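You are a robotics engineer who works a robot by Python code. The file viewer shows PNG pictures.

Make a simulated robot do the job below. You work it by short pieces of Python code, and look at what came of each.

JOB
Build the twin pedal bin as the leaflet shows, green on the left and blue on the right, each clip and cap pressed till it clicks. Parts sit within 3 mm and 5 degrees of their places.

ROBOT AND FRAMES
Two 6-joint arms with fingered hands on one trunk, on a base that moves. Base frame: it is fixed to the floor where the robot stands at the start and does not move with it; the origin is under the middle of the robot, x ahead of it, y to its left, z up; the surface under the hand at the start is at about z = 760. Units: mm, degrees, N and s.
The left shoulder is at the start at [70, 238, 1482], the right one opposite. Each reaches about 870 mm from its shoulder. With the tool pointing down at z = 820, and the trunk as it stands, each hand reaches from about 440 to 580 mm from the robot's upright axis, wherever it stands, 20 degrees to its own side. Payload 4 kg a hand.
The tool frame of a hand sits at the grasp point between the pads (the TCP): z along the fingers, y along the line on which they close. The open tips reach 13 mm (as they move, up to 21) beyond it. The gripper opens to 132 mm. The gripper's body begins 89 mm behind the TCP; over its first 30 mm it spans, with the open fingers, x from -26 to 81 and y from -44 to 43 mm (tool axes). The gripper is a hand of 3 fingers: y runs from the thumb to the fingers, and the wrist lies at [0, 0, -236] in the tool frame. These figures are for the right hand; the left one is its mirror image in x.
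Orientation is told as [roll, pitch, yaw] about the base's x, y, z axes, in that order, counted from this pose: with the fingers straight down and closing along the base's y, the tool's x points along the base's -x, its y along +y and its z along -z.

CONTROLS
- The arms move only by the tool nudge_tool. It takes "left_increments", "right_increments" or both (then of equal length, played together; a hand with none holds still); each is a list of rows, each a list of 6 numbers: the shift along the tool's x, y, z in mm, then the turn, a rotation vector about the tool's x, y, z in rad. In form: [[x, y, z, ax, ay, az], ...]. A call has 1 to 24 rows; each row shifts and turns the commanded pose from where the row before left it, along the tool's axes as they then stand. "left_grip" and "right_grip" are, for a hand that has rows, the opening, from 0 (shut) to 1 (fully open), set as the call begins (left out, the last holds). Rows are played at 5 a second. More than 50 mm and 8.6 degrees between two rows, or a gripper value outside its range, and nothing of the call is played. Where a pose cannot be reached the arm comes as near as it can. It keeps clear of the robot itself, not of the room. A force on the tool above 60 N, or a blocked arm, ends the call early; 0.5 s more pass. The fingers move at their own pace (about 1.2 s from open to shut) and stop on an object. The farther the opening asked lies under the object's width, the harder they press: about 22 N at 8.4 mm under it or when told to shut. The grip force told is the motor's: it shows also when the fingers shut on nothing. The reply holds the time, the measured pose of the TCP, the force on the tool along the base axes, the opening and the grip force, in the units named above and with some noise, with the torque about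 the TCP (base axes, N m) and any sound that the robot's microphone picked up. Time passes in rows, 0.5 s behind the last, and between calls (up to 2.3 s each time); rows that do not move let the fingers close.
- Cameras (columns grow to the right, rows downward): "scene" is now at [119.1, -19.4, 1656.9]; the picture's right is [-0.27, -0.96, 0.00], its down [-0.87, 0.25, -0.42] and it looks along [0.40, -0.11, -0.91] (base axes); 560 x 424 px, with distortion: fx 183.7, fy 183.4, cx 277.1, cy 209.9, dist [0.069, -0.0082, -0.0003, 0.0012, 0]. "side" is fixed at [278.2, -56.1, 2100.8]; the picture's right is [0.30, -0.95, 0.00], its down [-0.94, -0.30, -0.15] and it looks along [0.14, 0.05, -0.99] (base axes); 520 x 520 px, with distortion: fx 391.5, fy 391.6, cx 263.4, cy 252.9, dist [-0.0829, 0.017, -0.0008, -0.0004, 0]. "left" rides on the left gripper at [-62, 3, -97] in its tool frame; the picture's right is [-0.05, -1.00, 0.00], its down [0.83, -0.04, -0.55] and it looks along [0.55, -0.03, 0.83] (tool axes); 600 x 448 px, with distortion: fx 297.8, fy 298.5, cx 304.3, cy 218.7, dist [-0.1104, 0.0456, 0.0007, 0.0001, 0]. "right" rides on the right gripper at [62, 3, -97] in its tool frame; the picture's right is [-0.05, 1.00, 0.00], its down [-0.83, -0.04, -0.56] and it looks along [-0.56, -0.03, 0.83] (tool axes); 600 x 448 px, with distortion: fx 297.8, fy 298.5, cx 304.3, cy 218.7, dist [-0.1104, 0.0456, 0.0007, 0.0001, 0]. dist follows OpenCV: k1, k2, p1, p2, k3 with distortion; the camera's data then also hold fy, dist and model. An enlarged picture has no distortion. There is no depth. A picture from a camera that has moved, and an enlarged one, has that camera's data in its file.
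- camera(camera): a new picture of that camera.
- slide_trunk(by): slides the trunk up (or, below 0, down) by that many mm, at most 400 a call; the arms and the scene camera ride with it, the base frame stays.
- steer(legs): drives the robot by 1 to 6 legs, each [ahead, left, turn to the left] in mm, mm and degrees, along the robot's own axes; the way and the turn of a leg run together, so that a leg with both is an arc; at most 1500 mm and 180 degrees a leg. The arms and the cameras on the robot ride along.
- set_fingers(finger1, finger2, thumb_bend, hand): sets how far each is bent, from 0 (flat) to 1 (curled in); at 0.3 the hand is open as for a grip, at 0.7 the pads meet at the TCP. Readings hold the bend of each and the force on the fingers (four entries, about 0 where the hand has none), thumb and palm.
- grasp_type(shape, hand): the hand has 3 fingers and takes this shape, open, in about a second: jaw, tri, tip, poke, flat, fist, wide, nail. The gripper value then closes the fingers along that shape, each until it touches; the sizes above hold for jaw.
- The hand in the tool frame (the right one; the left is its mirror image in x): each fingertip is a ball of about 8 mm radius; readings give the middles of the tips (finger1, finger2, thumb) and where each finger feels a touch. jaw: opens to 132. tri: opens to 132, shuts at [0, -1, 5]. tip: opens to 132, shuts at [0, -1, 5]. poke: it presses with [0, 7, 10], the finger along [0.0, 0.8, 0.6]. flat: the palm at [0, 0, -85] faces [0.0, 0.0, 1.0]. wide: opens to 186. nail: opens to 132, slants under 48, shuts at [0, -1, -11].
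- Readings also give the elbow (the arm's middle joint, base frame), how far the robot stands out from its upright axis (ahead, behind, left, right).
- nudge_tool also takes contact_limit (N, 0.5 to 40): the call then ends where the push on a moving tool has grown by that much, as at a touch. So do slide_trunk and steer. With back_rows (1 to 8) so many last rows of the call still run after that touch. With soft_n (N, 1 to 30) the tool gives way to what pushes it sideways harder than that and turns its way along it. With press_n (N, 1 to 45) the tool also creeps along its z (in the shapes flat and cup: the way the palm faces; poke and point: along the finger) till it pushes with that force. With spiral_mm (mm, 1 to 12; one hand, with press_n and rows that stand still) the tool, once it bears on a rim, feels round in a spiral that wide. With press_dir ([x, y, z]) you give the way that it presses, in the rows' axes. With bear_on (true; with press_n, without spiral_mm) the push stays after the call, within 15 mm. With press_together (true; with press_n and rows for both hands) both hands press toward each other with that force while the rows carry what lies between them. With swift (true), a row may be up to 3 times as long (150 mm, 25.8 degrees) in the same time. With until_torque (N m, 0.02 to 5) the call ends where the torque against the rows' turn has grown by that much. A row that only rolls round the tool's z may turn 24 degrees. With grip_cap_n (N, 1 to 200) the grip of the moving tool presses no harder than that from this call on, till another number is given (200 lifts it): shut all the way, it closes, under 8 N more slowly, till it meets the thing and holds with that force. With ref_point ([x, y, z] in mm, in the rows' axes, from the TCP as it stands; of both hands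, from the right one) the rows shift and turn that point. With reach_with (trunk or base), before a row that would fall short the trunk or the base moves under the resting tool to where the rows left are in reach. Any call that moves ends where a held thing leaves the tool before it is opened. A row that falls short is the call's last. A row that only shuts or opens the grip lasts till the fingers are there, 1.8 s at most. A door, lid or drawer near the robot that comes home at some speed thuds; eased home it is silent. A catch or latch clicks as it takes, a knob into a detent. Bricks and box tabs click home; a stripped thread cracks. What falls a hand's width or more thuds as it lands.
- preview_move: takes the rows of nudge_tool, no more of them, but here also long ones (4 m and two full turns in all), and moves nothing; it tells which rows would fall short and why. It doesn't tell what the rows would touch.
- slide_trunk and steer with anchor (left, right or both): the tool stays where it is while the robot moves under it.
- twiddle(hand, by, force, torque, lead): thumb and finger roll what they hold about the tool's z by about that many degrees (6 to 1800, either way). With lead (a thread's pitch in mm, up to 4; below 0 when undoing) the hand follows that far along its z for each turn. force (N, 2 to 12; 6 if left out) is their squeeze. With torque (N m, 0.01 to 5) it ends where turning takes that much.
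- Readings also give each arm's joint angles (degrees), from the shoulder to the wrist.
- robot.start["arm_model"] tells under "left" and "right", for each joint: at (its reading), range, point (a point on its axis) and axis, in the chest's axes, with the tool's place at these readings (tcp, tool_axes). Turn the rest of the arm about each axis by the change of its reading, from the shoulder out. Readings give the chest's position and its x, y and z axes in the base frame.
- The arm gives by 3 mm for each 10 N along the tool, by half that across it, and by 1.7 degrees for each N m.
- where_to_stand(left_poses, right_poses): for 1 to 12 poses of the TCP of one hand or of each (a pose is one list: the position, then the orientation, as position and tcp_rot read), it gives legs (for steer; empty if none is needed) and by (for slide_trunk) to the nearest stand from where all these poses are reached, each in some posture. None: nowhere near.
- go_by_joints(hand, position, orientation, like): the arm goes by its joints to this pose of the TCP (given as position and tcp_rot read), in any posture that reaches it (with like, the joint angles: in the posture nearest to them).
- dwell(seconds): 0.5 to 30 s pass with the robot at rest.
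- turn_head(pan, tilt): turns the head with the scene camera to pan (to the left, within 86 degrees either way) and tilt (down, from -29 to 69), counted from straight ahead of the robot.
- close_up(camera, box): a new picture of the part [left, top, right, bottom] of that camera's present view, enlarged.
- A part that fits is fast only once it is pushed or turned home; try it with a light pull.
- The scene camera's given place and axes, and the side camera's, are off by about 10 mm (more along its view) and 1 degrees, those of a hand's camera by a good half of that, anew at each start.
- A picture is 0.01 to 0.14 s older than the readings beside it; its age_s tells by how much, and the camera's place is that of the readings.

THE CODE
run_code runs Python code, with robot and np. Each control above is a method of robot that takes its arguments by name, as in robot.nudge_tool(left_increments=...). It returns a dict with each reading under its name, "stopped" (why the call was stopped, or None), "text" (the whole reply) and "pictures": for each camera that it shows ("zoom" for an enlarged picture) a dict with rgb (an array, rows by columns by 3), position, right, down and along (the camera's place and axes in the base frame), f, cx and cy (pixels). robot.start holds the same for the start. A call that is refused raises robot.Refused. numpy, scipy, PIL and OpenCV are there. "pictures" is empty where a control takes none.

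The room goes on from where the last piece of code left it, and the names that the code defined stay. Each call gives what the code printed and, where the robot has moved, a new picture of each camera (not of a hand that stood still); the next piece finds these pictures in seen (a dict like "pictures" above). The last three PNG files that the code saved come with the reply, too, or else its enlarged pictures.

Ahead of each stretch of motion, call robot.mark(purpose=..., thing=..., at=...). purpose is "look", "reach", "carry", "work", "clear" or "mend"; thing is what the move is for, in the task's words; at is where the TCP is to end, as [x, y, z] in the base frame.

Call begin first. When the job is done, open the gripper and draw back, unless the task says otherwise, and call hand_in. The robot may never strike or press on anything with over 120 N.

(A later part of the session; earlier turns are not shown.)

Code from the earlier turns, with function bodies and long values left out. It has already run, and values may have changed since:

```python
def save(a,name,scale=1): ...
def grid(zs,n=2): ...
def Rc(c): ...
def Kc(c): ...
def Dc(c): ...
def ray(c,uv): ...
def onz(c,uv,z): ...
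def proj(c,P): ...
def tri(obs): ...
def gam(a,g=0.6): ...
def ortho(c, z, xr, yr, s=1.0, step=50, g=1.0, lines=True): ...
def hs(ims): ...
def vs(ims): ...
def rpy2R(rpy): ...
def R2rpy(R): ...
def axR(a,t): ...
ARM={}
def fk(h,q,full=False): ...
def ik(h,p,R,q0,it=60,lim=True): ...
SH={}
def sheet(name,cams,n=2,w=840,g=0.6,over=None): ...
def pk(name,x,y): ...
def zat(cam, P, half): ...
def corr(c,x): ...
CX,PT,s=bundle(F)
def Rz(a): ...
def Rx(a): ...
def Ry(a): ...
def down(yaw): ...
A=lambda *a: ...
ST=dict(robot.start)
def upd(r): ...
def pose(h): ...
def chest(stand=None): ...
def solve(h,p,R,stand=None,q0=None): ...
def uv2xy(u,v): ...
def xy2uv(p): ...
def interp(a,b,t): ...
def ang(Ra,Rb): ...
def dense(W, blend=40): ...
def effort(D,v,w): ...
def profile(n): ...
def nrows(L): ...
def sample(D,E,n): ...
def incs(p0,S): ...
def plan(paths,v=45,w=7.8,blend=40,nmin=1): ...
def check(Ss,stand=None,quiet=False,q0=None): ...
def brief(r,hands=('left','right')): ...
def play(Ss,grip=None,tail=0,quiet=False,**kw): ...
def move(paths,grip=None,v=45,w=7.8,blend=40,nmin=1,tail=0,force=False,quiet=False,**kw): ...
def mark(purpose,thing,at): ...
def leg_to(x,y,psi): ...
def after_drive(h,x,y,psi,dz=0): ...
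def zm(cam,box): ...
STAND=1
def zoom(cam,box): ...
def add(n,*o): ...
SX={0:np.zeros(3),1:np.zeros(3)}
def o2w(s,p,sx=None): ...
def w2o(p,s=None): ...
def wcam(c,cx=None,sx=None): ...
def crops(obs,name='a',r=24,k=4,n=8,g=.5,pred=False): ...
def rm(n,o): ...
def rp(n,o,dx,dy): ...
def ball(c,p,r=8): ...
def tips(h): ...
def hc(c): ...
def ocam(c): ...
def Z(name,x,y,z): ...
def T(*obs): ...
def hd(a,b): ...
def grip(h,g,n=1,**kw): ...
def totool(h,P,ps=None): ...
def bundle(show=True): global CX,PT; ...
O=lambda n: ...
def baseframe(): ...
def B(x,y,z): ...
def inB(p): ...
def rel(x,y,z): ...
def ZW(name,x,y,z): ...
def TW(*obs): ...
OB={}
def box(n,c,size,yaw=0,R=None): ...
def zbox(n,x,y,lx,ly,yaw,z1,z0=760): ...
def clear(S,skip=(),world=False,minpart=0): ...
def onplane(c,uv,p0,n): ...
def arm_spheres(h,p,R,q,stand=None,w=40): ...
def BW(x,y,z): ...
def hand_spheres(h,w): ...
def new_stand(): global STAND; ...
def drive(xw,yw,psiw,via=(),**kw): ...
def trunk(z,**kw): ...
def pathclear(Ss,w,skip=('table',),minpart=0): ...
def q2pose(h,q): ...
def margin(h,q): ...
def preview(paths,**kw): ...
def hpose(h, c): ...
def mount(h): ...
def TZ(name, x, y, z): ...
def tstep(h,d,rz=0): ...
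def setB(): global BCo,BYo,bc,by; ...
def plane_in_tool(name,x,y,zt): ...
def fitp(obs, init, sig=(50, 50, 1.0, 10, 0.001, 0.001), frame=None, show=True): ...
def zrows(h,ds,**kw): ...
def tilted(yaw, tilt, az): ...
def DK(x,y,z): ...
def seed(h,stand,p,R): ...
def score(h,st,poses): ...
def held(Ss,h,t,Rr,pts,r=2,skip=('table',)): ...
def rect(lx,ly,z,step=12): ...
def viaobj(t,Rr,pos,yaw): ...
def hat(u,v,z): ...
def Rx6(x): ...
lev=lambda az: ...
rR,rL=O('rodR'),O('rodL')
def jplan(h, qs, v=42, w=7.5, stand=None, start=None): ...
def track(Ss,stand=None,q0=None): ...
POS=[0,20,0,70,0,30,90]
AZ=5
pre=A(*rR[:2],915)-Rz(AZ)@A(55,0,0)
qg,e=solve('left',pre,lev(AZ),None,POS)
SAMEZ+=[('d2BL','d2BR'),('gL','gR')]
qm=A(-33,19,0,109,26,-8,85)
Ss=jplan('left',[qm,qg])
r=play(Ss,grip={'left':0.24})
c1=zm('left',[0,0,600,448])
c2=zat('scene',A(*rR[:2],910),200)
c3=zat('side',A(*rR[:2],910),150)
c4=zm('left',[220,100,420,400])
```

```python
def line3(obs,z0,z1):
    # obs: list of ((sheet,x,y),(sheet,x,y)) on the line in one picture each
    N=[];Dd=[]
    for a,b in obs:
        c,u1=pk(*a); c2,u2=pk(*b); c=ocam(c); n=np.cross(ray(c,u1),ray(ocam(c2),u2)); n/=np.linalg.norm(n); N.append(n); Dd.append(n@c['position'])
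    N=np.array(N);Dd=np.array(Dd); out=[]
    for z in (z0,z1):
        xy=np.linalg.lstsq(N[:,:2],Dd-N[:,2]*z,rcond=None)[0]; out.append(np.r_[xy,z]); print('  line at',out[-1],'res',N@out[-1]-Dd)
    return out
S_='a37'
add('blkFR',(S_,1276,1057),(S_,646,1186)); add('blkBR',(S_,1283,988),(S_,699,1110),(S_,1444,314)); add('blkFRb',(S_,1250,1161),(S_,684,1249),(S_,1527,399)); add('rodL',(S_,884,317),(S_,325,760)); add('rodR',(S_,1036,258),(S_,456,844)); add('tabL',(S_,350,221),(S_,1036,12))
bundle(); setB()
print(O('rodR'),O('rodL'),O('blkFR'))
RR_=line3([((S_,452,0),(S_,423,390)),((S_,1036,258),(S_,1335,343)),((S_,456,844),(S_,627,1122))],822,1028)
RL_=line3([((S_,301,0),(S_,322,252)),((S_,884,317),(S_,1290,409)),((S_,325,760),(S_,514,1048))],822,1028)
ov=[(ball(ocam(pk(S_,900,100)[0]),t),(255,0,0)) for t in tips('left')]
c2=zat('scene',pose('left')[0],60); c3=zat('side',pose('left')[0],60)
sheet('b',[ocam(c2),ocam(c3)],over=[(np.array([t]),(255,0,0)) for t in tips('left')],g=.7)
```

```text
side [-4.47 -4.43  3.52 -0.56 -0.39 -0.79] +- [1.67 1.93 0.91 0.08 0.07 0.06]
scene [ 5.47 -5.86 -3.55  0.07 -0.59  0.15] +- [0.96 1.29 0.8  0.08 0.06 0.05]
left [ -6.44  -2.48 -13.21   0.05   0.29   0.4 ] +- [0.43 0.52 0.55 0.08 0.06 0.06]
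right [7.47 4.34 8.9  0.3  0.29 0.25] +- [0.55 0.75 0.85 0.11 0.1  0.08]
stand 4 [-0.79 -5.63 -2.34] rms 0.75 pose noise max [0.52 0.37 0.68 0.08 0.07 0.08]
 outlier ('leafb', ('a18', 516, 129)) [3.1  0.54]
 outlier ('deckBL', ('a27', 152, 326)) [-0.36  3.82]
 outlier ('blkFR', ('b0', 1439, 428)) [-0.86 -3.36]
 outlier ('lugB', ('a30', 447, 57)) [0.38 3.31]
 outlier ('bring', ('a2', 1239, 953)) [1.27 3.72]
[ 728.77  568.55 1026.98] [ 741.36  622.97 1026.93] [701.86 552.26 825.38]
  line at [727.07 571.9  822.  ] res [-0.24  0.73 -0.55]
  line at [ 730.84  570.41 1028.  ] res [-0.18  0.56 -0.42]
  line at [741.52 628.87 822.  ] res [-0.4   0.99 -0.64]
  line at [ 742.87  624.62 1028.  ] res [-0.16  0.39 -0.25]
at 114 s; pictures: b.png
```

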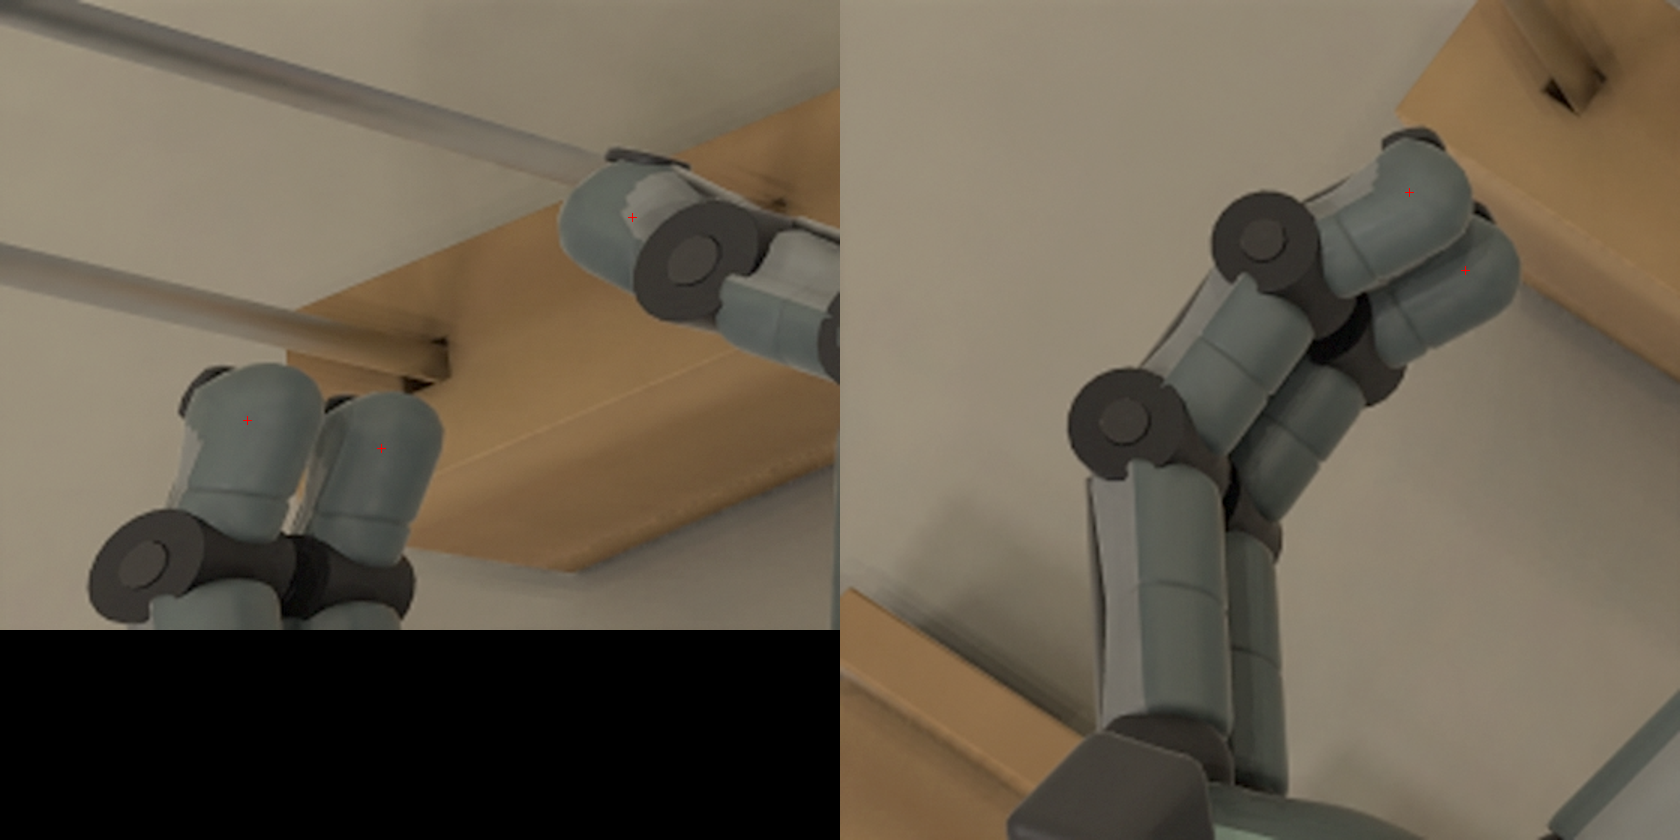

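```python
def rodat(L,z): return L[0]+(L[1]-L[0])*(z-L[0][2])/(L[1][2]-L[0][2])
Rl=lev(AZ); GP=rodat(RR_,913)-Rl@A(0,-0.3,4.2)
mark('reach','rod',GP)
r=move({'left':[(GP,Rl)]},v=16,grip={'left':0.17})
c2=zat('side',pose('left')[0],60); print(totool('left',rodat(RR_,913)))
r=grip('left',0)
c1=zm('left',[220,60,420,360]); c3=zat('side',pose('left')[0],60); c4=zat('scene',pose('left')[0],70)
sheet('a',[c2,c3,c1,c4],g=.7); SH['a38']=SH['a']
```

```text
t=115.1 stop=None
 left p=[725.0, 572.4, 913.5] rpy=[-17.7, -89.8, 23.1] F=[-0.4, 0.5, 1.1] M=[0.0, 0.0, 0.01] w=23.2 gf=0.0 ff=[0.1, 0.1, 0.0, 0.1, 0.0, 0.0] q=[-14, 24, 0, 57, 47, 44, 80]
 NOTE left joints allow a turn about the tool's z of: [250.0, -90.0]
[ 0.49 -1.51  3.61]
t=116.4 stop=None
 left p=[725.1, 572.8, 913.6] rpy=[-9.0, -90.0, 14.5] F=[0.3, -0.3, 0.8] M=[-0.01, -0.01, 0.0] w=1.9 gf=21.9 ff=[4.8, 5.3, 0.0, 0.0, 10.2, 0.1] q=[-14, 24, 0, 57, 47, 44, 80]
 NOTE left_mean force: [0.05, -0.14, -0.03] | left_touch: [[-12.4, 3.8, 2.0], [11.4, 2.7, 2.5], [1.2, -2.1, 3.1]] | right_mean force: [-0.27, 0.1, 0.11] | left joints allow a turn about the tool's z of: [250.0, -90.0]
  tips [[-12.6, 8.7, 5.0], [12.2, 8.2, 5.3], [0.7, -8.3, 3.8]] bend [0.69, 0.7, 0.7]
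at 116 s; pictures: scene, left, side, a.png
```

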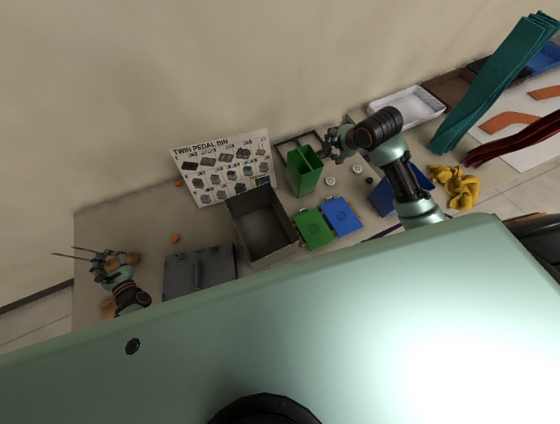

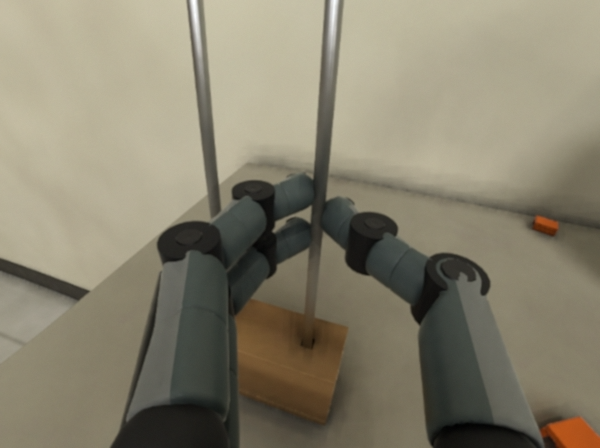

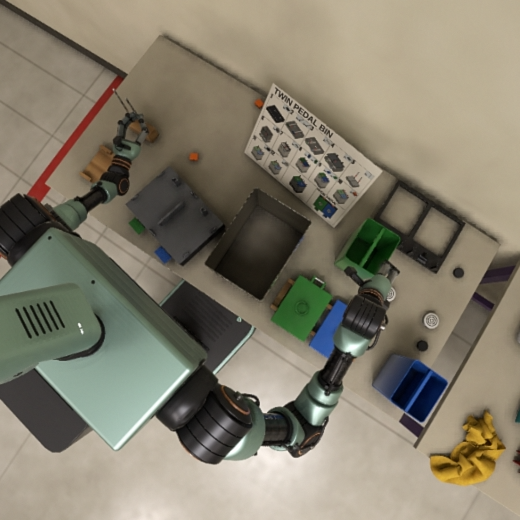

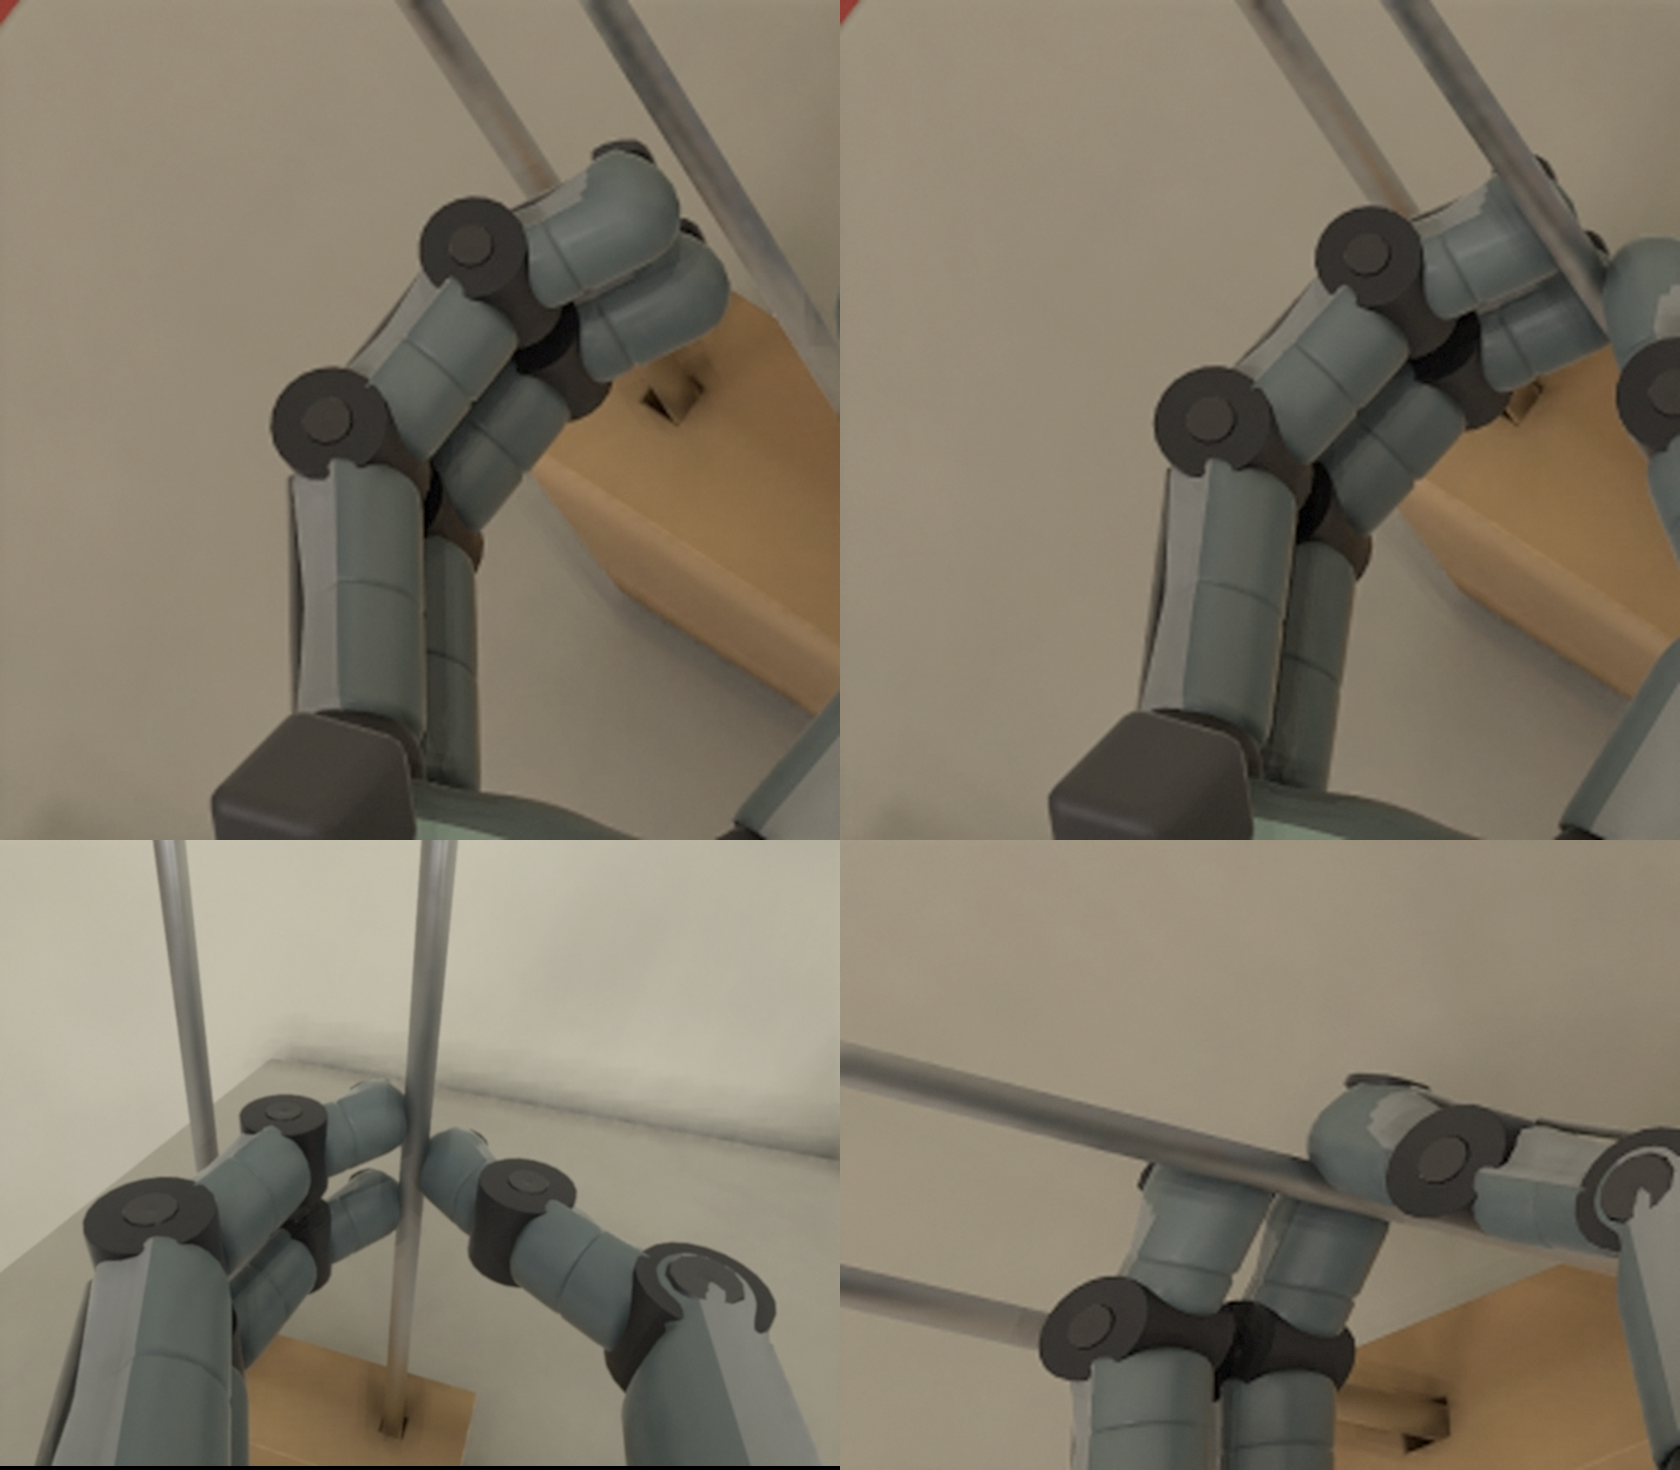

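```python
for n,(c,hf,R) in OB.items(): print(n,np.round(c),np.round(hf*2),round(np.degrees(np.arctan2(R[1,0],R[0,0])),1))
print(SX); print(list(PT))
for h in ARM: print(h,ARM[h]['rng'].tolist())
```

```text
shell [452.  27. 865.] [279. 198. 210.] -14.6
gb [ 542. -295.  868.] [138. 120. 216.] -14.8
bb [ 191. -536.  869.] [138. 120. 218.] -17.0
leaf [768. -31. 892.] [419. 299.   8.] 66.9
rodL [754. 588. 894.] [  8.   8. 267.] 0.0
rodR [739. 535. 894.] [  8.   8. 267.] 0.0
block [739. 560. 790.] [ 40. 100.  61.] -15.7
bin [483. 339. 792.] [198. 279.  65.] -28.4
lids [ 296. -238.  780.] [200. 350.  40.] -15.7
frame [ 707. -465.  770.] [212. 280.  20.] -15.0
wall [1017.  -78. 1000.] [ 100. 4000. 2000.] -15.7
table [600.  29. 730.] [ 740. 1480.   60.] -15.7
table2 [  232. -1245.   760.] [ 780. 1000.   62.] -15.7
rib [476. 342. 811.] [108.   9. 102.] -28.4
gL [584. 363. 816.] [ 20.  20. 112.] -28.4
gR [518. 241. 816.] [ 20.  20. 112.] -28.4
{0: array([0., 0., 0.]), 1: array([ 1.36, -4.17, -1.03]), 2: array([-4.48,  0.48, -1.01]), 3: array([ 8.59, -8.28, -1.76]), 4: array([-0.79, -5.63, -2.34])}
['baseBL', 'baseFL', 'baseBR', 'baseBRb', 'padLFL', 'padLFR', 'baseFR', 'notchLL', 'gpFL', 'gpFR', 'gpBL', 'gpBR', 'bpFL', 'glevBL', 'blevBL', 'gaxR', 'baxR', 'rodL', 'rodR', 'blkFL', 'blkFR', 'blkBR', 'blkFRb', 'deckFL', 'guideR', 'cap1', 'cap2', 'filt1', 'frFarL', 'frFarR', 'frNearR', 'leafBR', 'leafb', 'leafg', 'blidBR', 'gring', 'bring', 'shBL', 'shBR', 'shFL', 'shFR', 'ghand', 'wc1a', 'wc1b', 'wc1c', 'deckFR', 'frW_nr', 'frW_nl', 'frW_fl', 'frW_fr', 'frW2_fr', 'wc1d', 'fkL1', 'fkL2', 'fkR1', 'fkR2', 'baxL', 'oc1a', 'oc1b', 'oc1c', 'oc1d', 'padRFL', 'padRFR', 'notchRR', 'leafTL', 'leafTR', 'leafBL', 't2', 'tabR', 'tabL', 'wc2a', 'wc2b', 'wc2c', 'wc2d', 'filt2', 'deckBL', 'guideL',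 'ribB', 'ribF', 'lugLF', 'lugLB', 'lugRF', 'lugRB', 'lugF', 'lugB', 'deckBR', 'd2BL', 'd2BR', 'gL', 'gR']
left [[-66.0, 170.0], [-23.0, 147.0], [0.0, 0.0], [2.0, 144.0], [-164.0, 164.0], [-115.0, 115.0], [-172.0, 172.0]]
right [[-66.0, 170.0], [-23.0, 147.0], [0.0, 0.0], [2.0, 144.0], [-164.0, 164.0], [-115.0, 115.0], [-172.0, 172.0]]
at 116 s; pictures: none, as the robot has not moved
```

```python
cs=[robot.camera(camera=n)['pictures'][n] for n in ('scene','side','left','right')]
for c,n in zip(cs,('scene','side','left','right')): c['cam']=n
sheet('a',cs,2,840); SH['a39']=SH['a']
print(ST['text'])
```

```text
time: 116.4
left_position: [725.1, 572.8, 913.6]
left_tcp_rot: [-9.0, -90.0, 14.5]
left_force: [0.3, -0.3, 0.8]
left_mean force: [0.05, -0.14, -0.03]
left_moment: [-0.01, -0.01, 0.0]
left_gripper_width: 1.9
left_grasp_force: 21.9
left_shape: jaw
left_bend: [0.69, 0.7, 0.7]
left_finger forces: [4.8, 5.3, 0.0, 0.0, 10.2, 0.1]
left_fingertips: [[-12.6, 8.7, 5.0], [12.2, 8.2, 5.3], [0.7, -8.3, 3.8]]
left_touch: [[-12.4, 3.8, 2.0], [11.4, 2.7, 2.5], [1.2, -2.1, 3.1]]
left_joint angles: [-14.0, 23.7, 0.0, 57.0, 46.9, 44.2, 79.6]
left_elbow: [278.6, 550.9, 1148.1]
right_position: [471.7, -278.3, 1116.9]
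right_tcp_rot: [35.0, -0.1, -112.2]
right_force: [-0.9, 0.1, -0.5]
right_mean force: [-0.27, 0.1, 0.11]
right_moment: [0.0, 0.0, 0.02]
right_gripper_width: 31.4
right_grasp_force: 0.0
right_shape: jaw
right_bend: [0.6, 0.61, 0.61]
right_finger forces: [0.0, 0.0, 0.0, 0.0, 0.0, 0.0]
right_fingertips: [[12.5, 24.0, 5.1], [-11.6, 24.1, 5.4], [0.5, -24.2, 4.9]]
right_joint angles: [2.4, 32.8, 0.0, 124.0, 27.0, -87.2, 17.9]
right_elbow: [59.7, -201.9, 1175.3]
left joints allow a turn about the tool's z of: [250.0, -90.0]
trunk travel left (down, up): [-886.0, 54.0]
robot x, y, heading: [111.4, 219.2, -22.0]
stands out: [559.0, 258.0, 585.0, 485.0]
chest position: [113.8, 222.4, 1440.1]
chest axes: [[0.9271, -0.3747, -0.0013], [0.3747, 0.9271, -0.0001], [0.0013, -0.0004, 1.0]]
head pan, tilt: [-15.9, 65.3]
at 116 s; pictures: a.png
```

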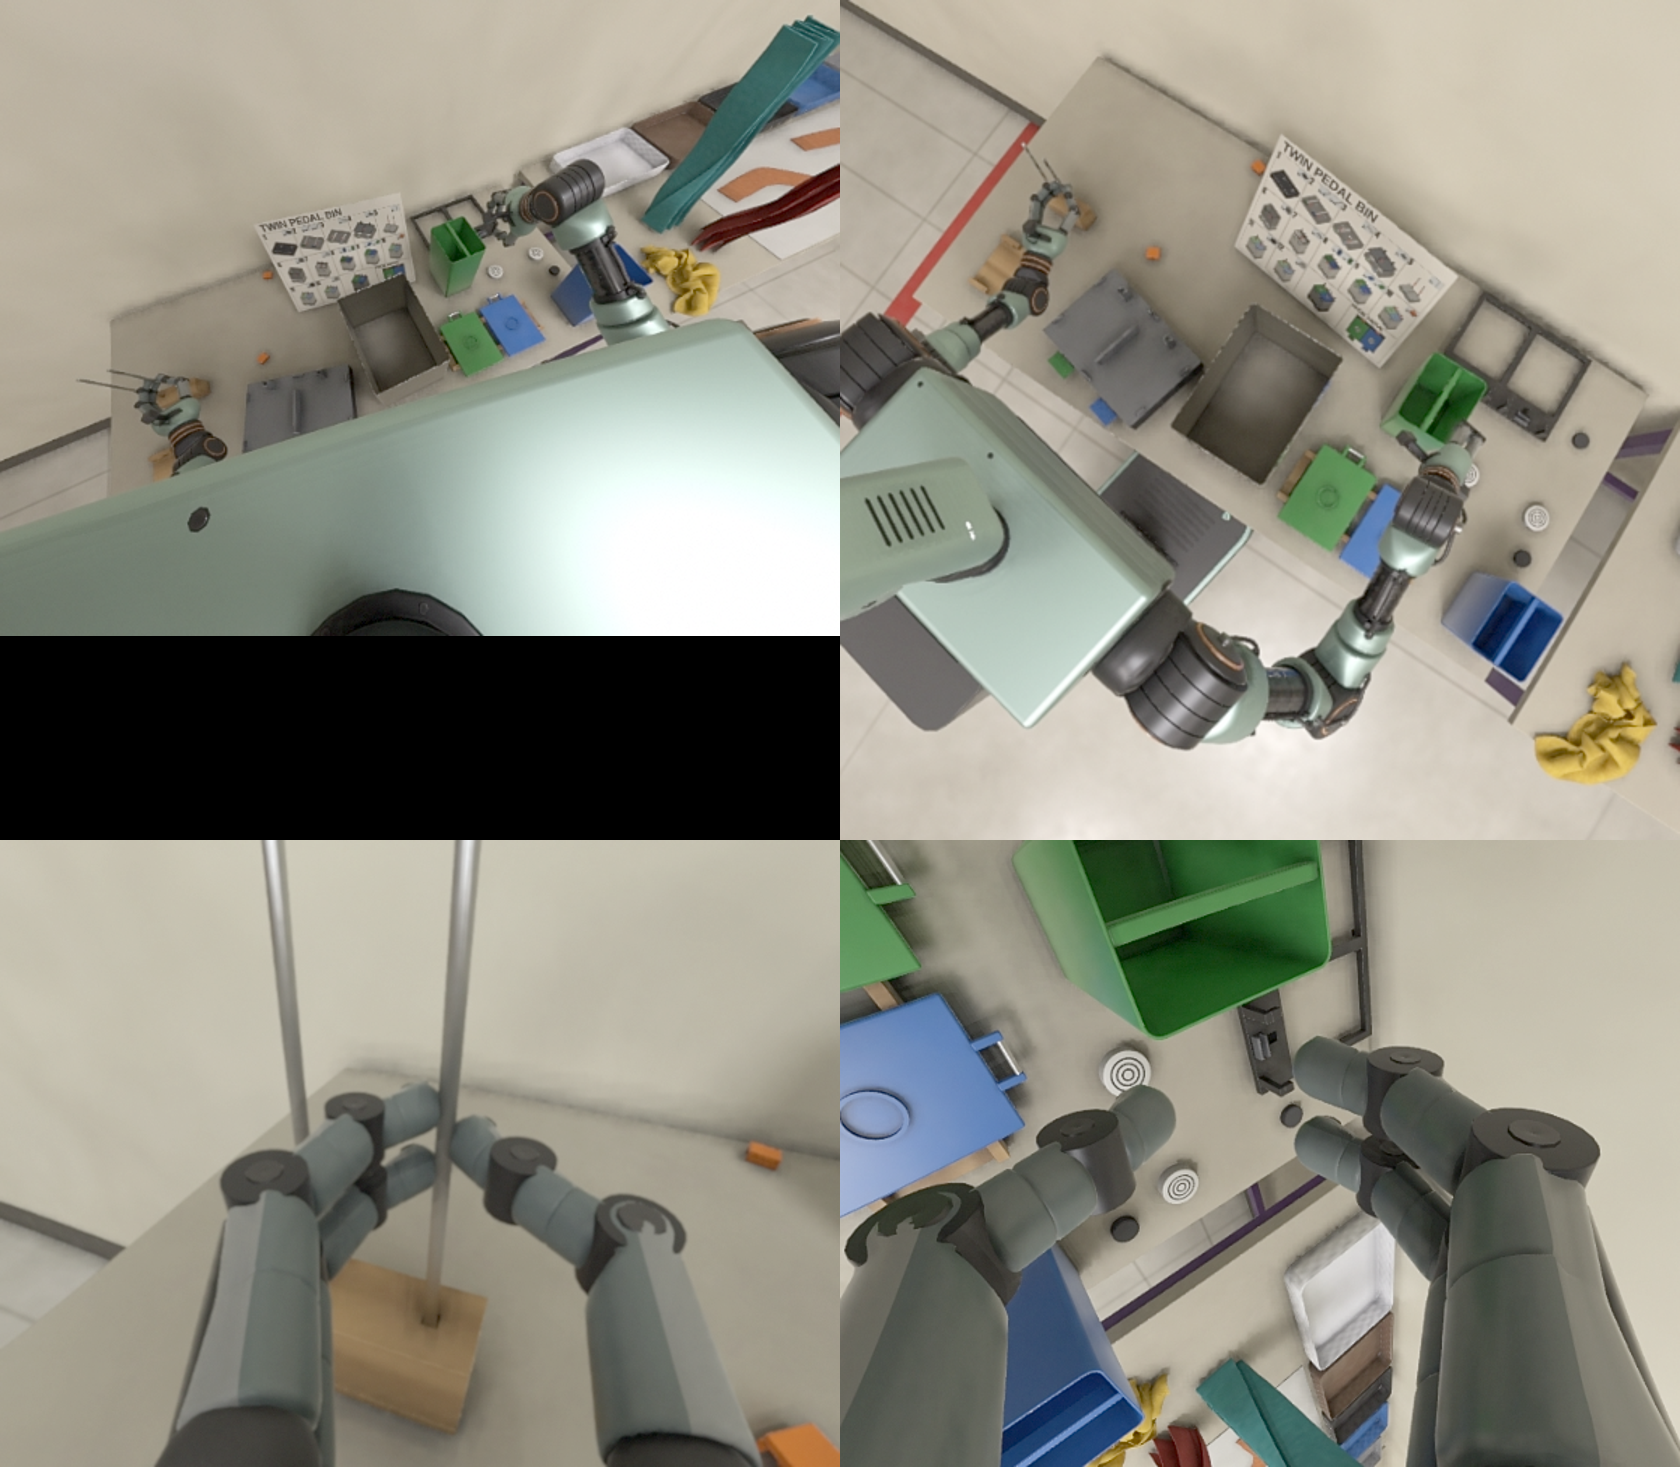

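```python
p,R=pose('left')
g=O('gR'); 
Rg=lev(-45)
tg=A(g[0],g[1],1040)-Rg@A(0,0,2.5)
W={'left':[(p+A(0,0,85),R,15),(p+A(-10,-45,126),lev(0),40),(tg,Rg)]}
Ss=preview(W,v=42); track(Ss); pathclear(Ss,6,skip=('table','rodR'))
held(Ss,'left',A(0,0,2.5),lev(0).T,[(0,0,z) for z in range(-148,112,8)],3,skip=('table','rodR'))
print(np.round([s[0] for s in Ss['left']]))
sheet('a',[zat('side',(PT['leafTL']+PT['leafBR'])/2,260)],1,1500,1)
```

```text
left rows 14 margins [35, 38, 39, 35, 32, 29, 27, 25, 23, 22, 22, 21, 21, 21] dq 17 q [-45.  11.   0. 111. -32.  30. 126.]
every row is in reach
left joints
 [[-16. -22. -27. -31. -34. -37. -39. -41. -43. -44. -44. -45. -45. -45.]
 [ 25.  28.  33.  34.  34.  32.  30.  28.  25.  22.  18.  14.  12.  11.]
 [ 63.  74.  85.  93.  99. 102. 104. 106. 107. 109. 110. 111. 111. 111.]
 [ 51.  63.  74.  79.  76.  68.  58.  46.  33.  17.  -0. -17. -28. -32.]
 [ 42.  39.  38.  37.  35.  33.  31.  29.  27.  26.  26.  28.  29.  30.]
 [ 75.  66.  56.  51.  51.  56.  62.  69.  79.  90. 103. 115. 123. 126.]]
left clearance [('rodL', (21, 1, 0)), ('bin', (72, 3, 0)), ('block', (82, 2, 0)), ('rib', (116, 2, 11))]
held clearance [('block', (-16, 0)), ('gR', (17, 12)), ('gL', (25, 8)), ('rodL', (40, 0)), ('rib', (51, 10))]
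[[ 725.  573.  929.]
 [ 725.  573.  964.]
 [ 724.  568. 1001.]
 [ 717.  540. 1027.]
 [ 700.  508. 1039.]
 [ 677.  477. 1040.]
 [ 654.  446. 1040.]
 [ 630.  416. 1040.]
 [ 607.  385. 1040.]
 [ 584.  354. 1040.]
 [ 560.  323. 1040.]
 [ 537.  293. 1040.]
 [ 522.  272. 1040.]
 [ 516.  264. 1040.]]
at 116 s; pictures: scene, side, a.png
```

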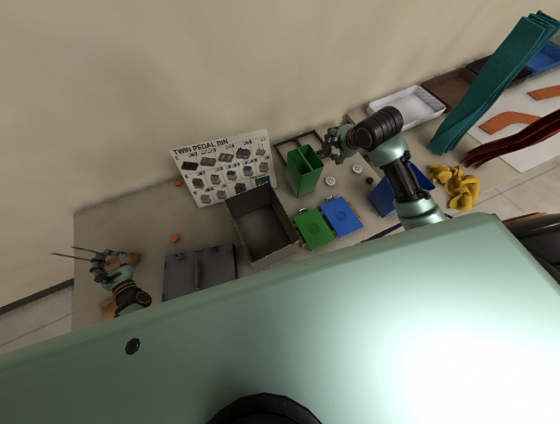

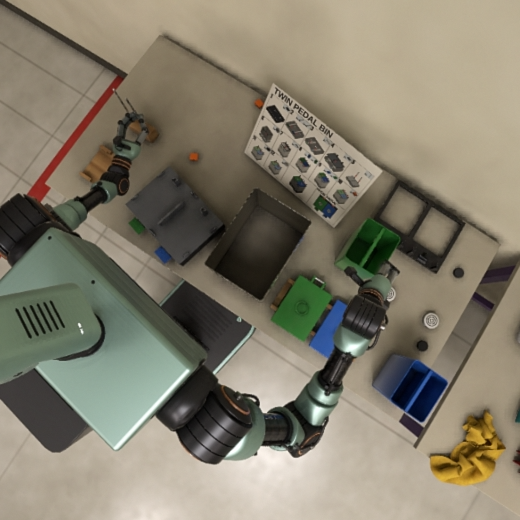

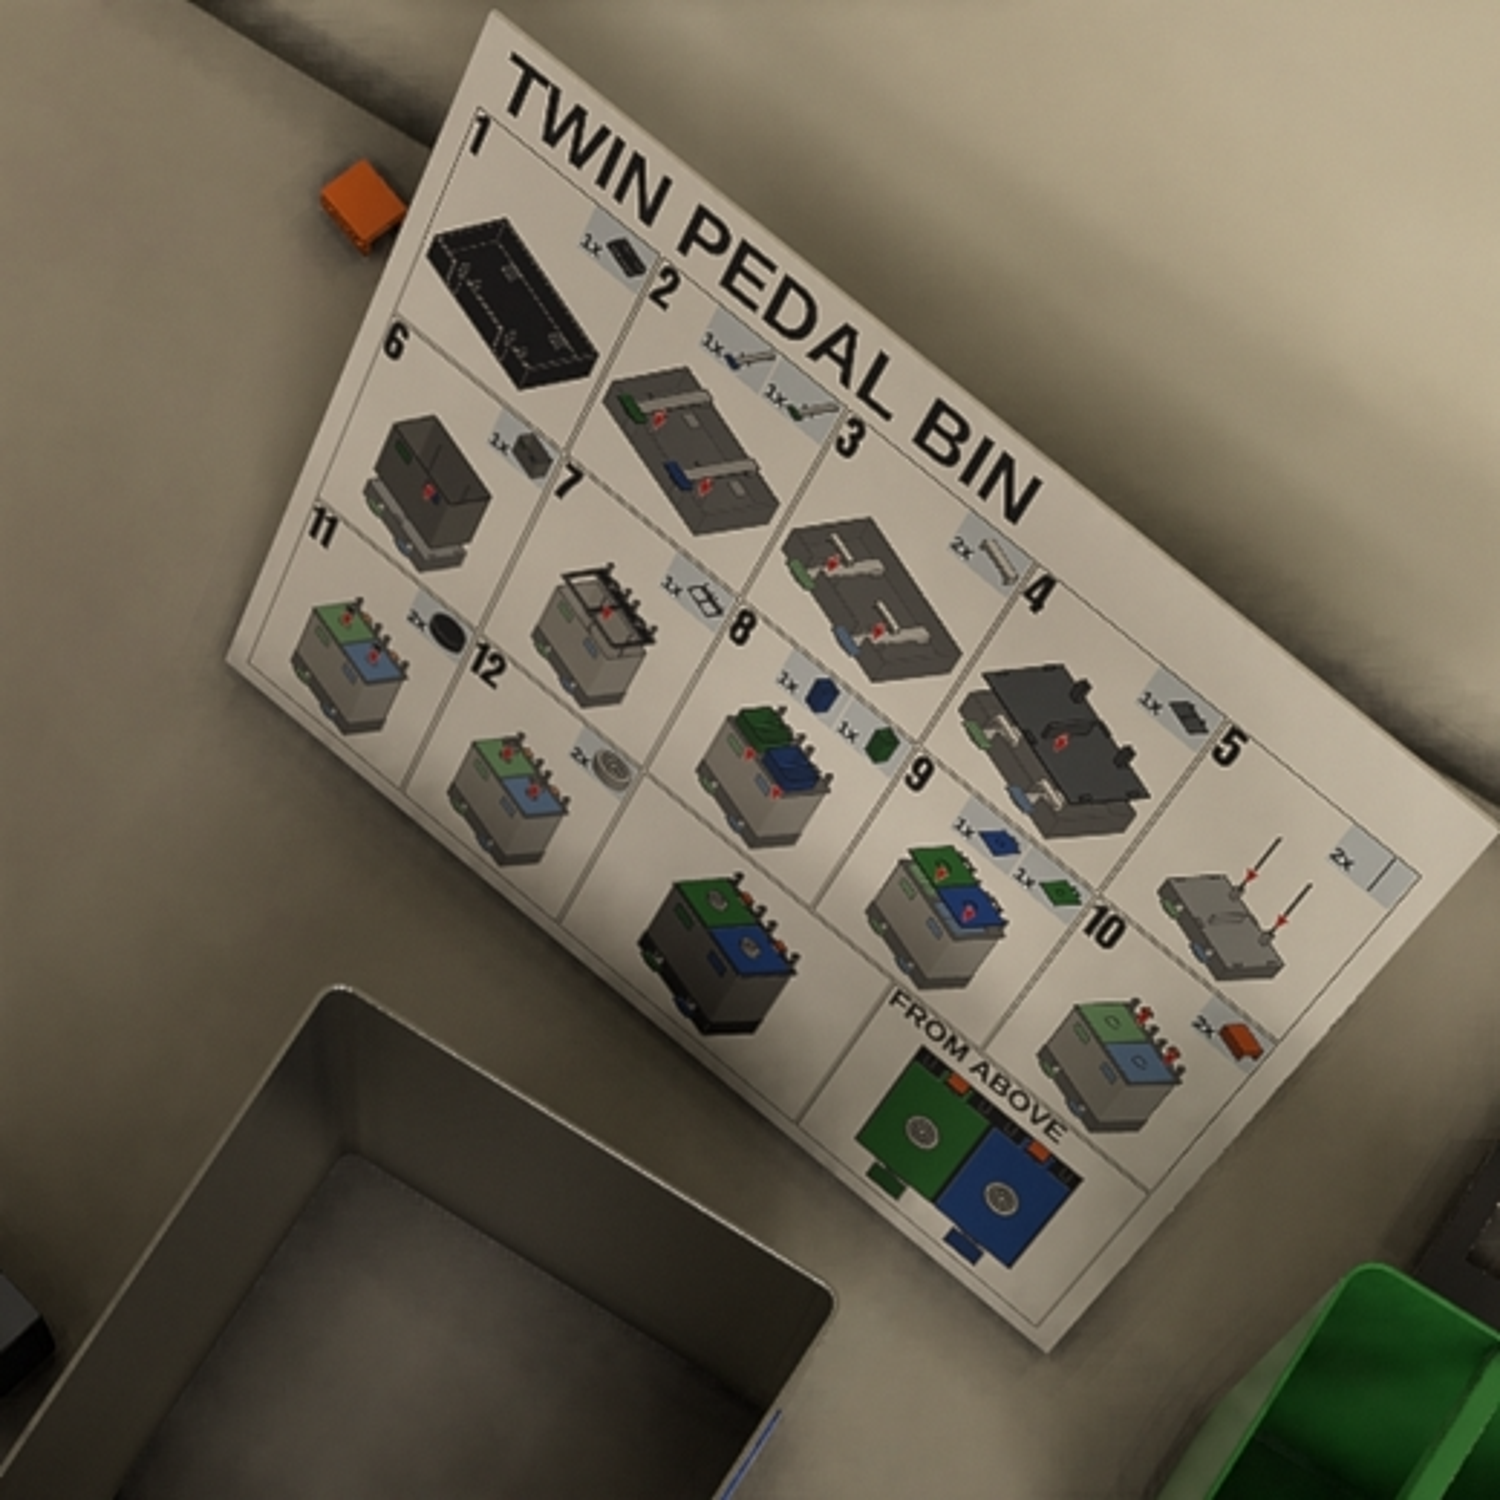

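```python
p,R=pose('left')
mark('carry','rod',tg)
r=move({'left':[(p+A(0,0,100),R)]},v=30)
print(r['left_touch'],r['left_fingertips'])
cl=robot.camera(camera='left')['pictures']['left']; cl['cam']='left'
sheet('a',[cl,zat('side',o2w(STAND,p+A(0,0,60)),150),zat('scene',p+A(0,0,60),200)],2,840); SH['a40']=SH['a']
```

```text
t=118.0 stop=None
 left p=[728.1, 572.6, 1010.4] rpy=[-4.6, -89.8, 10.0] F=[5.9, -2.9, -3.7] M=[-0.01, -0.03, 0.04] w=0.1 gf=21.7 ff=[0.0, 0.1, 0.0, 0.1, 17.1, 0.1] q=[-29, 35, 0, 87, 79, 39, 54]
 NOTE left_touch: [-, -, [0.3, -1.3, -1.2]] | left joints allow a turn about the tool's z of: [220.0, -110.0]
[None, None, [0.3, -1.3, -1.2]] [[-12.3, 2.9, 3.2], [11.7, 2.1, 3.0], [-0.2, -3.2, 2.2]]
at 118 s; pictures: scene, left, side, a.png
```

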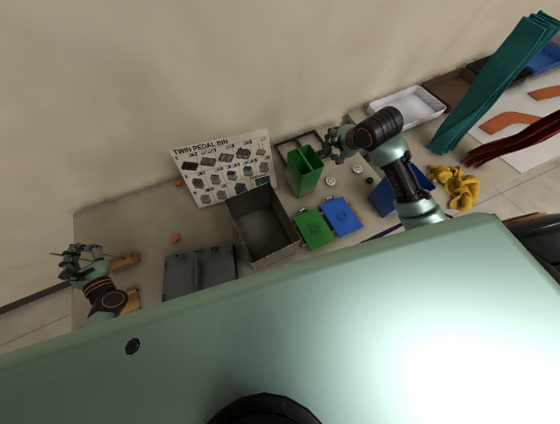

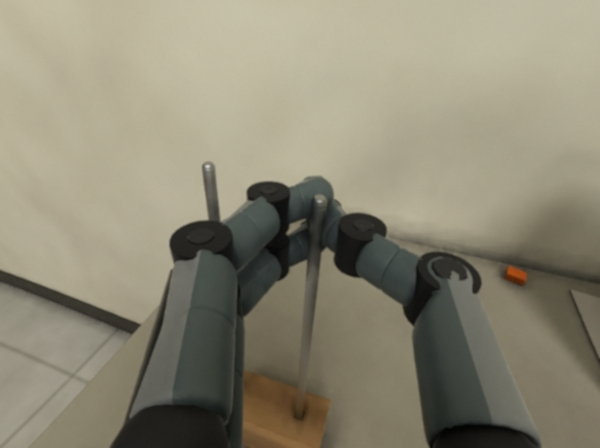

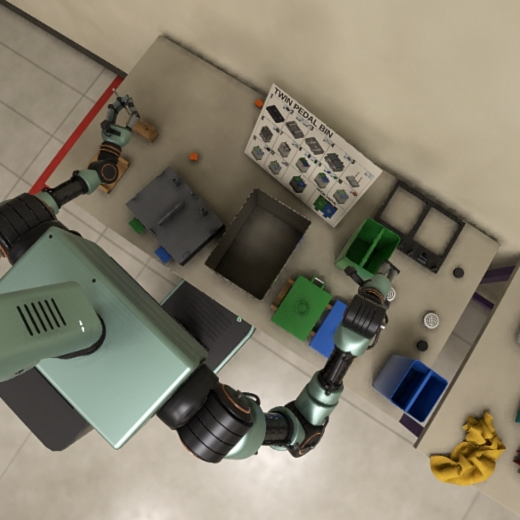

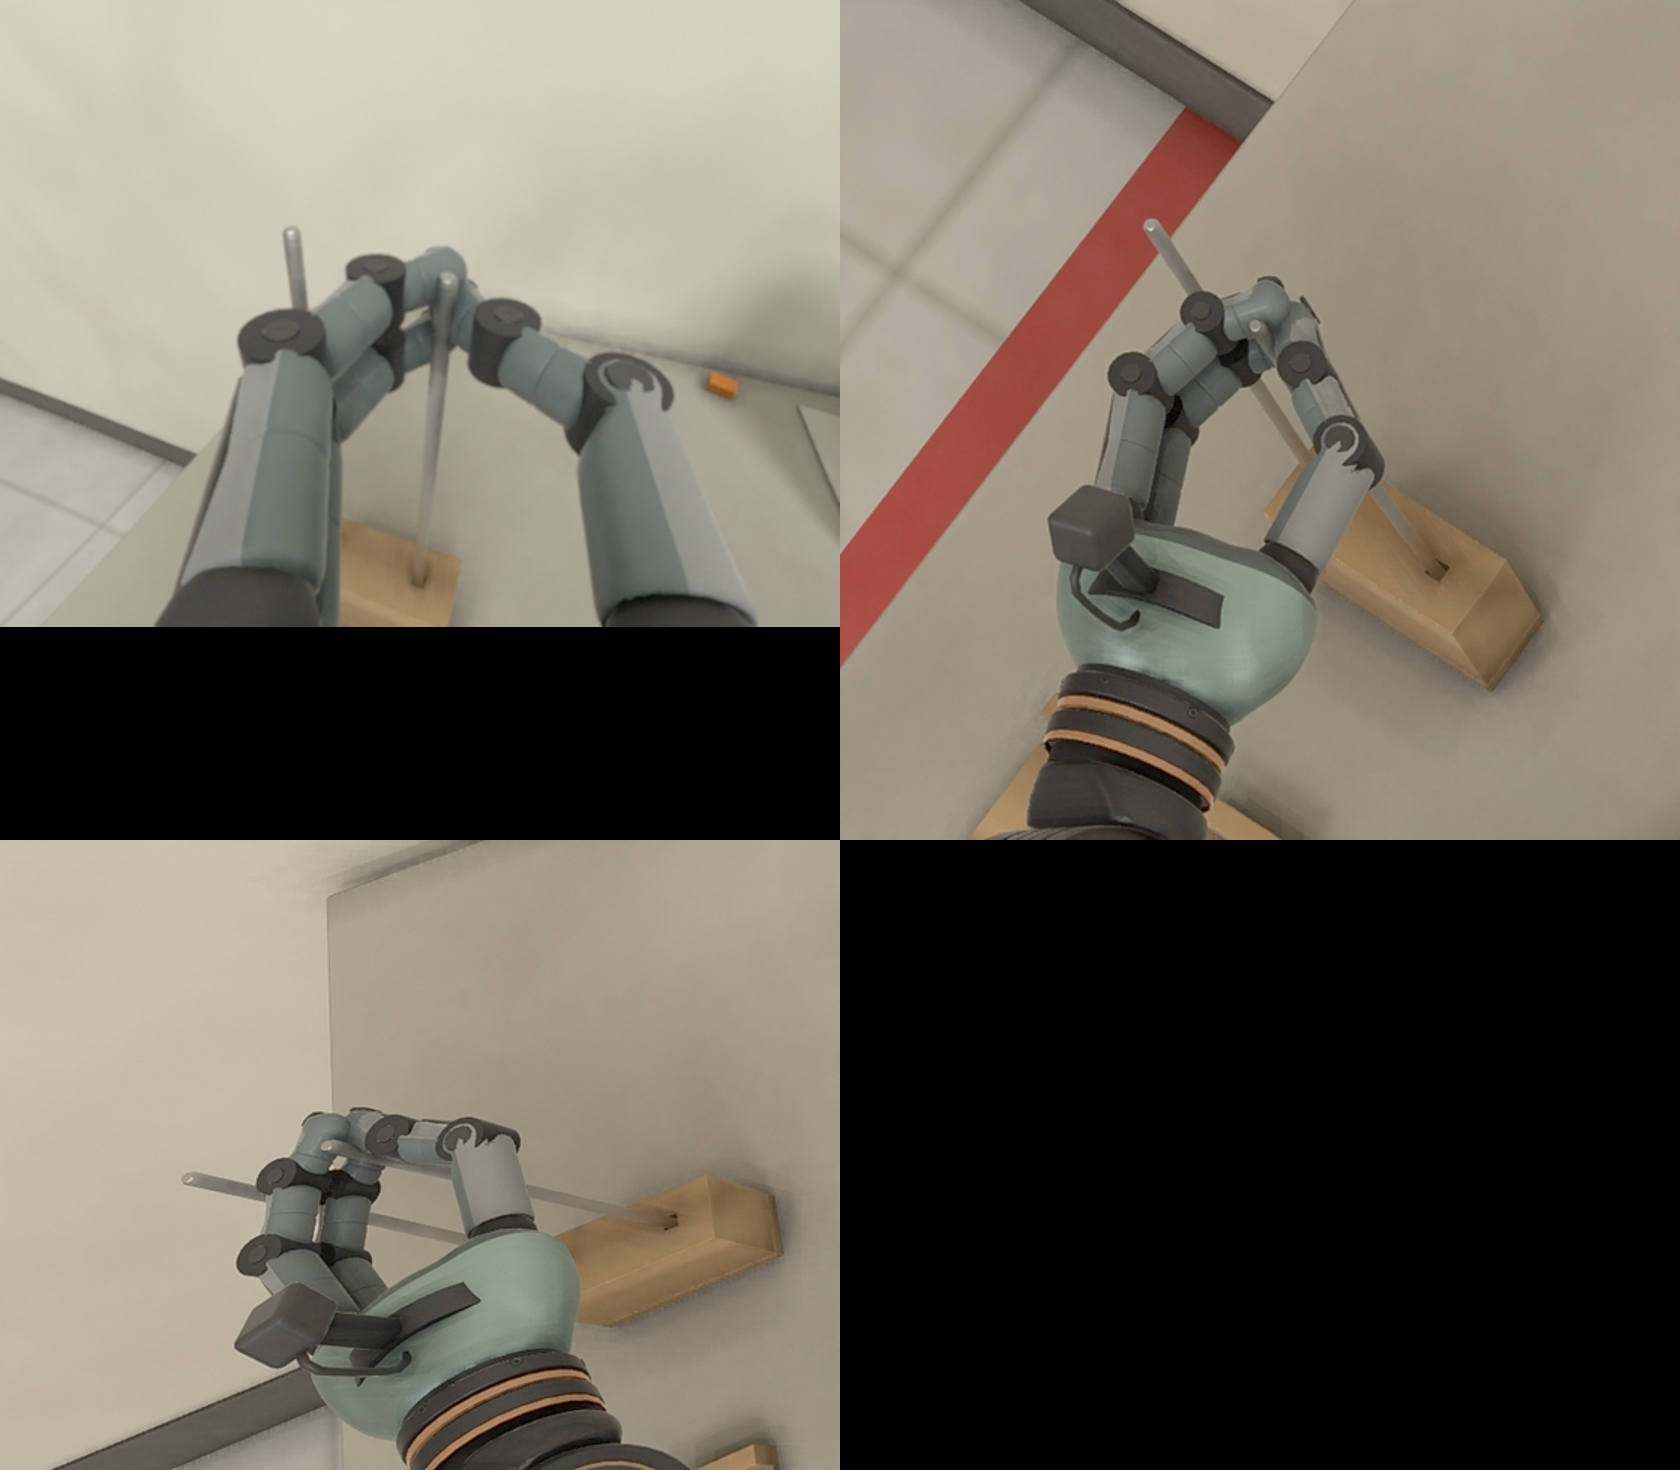

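```python
top,e=T(('a40',447,281),('a40',1257,328),('a40',329,1146)); print(top,e,totool('left',top))
topL,e=T(('a40',291,233),('a40',1151,227),('a40',190,1180)); print(topL,e)
hole,e=T(('a40',422,579),('a40',1437,571),('a40',671,1221)); print(hole,e)
print(RR_,RL_)
print(r['text'])
sheet('a',[zm('left',[240,150,400,270]),zat('side',o2w(STAND,top),45)],2,840)
```

```text
Traceback (most recent call last):
  File "code90", line 1, in <module>
    top,e=T(('a40',447,281),('a40',1257,328),('a40',329,1146)); print(top,e,totool('left',top))
          ~^^^^^^^^^^^^^^^^^^^^^^^^^^^^^^^^^^^^^^^^^^^^^^^^^^^
  File "code22", line 14, in T
    def T(*obs): return tri([(ocam(pk(*o)[0]),pk(*o)[1]) for o in obs])
                              ~~~~^^^^^^^^^^^
  File "code22", line 9, in ocam
    d=wcam(c); d['position']=w2o(d['position']); R=Rz(-SX[STAND][2])
  File "code18", line 36, in wcam
    sx=SX[c['stand']] if sx is None else sx
          ~^^^^^^^^^
KeyError: 'stand'
at 118 s; pictures: none, as the robot has not moved
```

```python
def full(n):
    c=robot.camera(camera=n)['pictures'][n]; c['cam']=n; c['stand']=STAND; return c
for nm in ('a39','a40'):
    for e in SH[nm]: e[0].setdefault('stand',STAND)
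top,e=T(('a40',447,281),('a40',1257,328),('a40',329,1146)); print(top,e,totool('left',top))
topL,e=T(('a40',291,233),('a40',1151,227),('a40',190,1180)); print(topL,e)
hole,e=T(('a40',422,579),('a40',1437,571),('a40',671,1221)); print(hole,e)
print(RR_,RL_)
print(r['text'])
sheet('a',[zm('left',[240,150,400,270]),zat('side',o2w(STAND,top),45)],2,840)
```

```text
[ 719.36  571.52 1025.59] [0.6171893403053434, 0.3617956906597427, 0.6915785397322994] [-15.16  -0.25  -8.86]
[ 741.85  623.43 1025.09] [0.5589338476832595, 0.37605550475814575, 0.26892565455903045]
[725.09 569.95 824.89] [0.5182861082368894, 0.5299176877637428, 0.42918662333818297]
[array([727.07, 571.9 , 822.  ]), array([ 730.84,  570.41, 1028.  ])] [array([741.52, 628.87, 822.  ]), array([ 742.87,  624.62, 1028.  ])]
time: 118.0
left_position: [728.1, 572.6, 1010.4]
left_tcp_rot: [-4.6, -89.8, 10.0]
left_force: [5.9, -2.9, -3.7]
left_moment: [-0.01, -0.03, 0.04]
left_gripper_width: 0.1
left_grasp_force: 21.7
left_shape: jaw
left_bend: [0.73, 0.73, 0.72]
left_finger forces: [0.0, 0.1, 0.0, 0.1, 17.1, 0.1]
left_fingertips: [[-12.3, 2.9, 3.2], [11.7, 2.1, 3.0], [-0.2, -3.2, 2.2]]
left_touch: [-, -, [0.3, -1.3, -1.2]]
left_joint angles: [-28.7, 34.7, 0.0, 87.4, 79.0, 39.2, 53.8]
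left_elbow: [240.5, 623.0, 1193.5]
right_position: [472.0, -278.2, 1117.0]
right_tcp_rot: [34.9, -0.2, -112.3]
right_force: [-0.3, -0.4, -0.2]
right_moment: [0.02, -0.01, 0.0]
right_gripper_width: 31.4
right_grasp_force: 0.1
right_shape: jaw
right_bend: [0.6, 0.61, 0.61]
right_finger forces: [0.0, 0.0, 0.0, 0.1, 0.0, 0.1]
right_fingertips: [[12.5, 24.0, 5.1], [-11.6, 24.1, 5.4], [0.5, -24.2, 4.9]]
right_joint angles: [2.3, 33.0, 0.0, 124.2, 27.1, -87.1, 18.1]
right_elbow: [58.7, -201.0, 1174.0]
left joints allow a turn about the tool's z of: [220.0, -110.0]
trunk travel left (down, up): [-886.0, 54.0]
robot x, y, heading: [111.3, 219.2, -22.0]
stands out: [560.0, 258.0, 583.0, 486.0]
chest position: [115.7, 220.4, 1440.6]
chest axes: [[0.9272, -0.3746, -0.0031], [0.3746, 0.9272, -0.0007], [0.0031, -0.0005, 1.0]]
head pan, tilt: [-15.9, 65.3]
at 118 s; pictures: a.png
```

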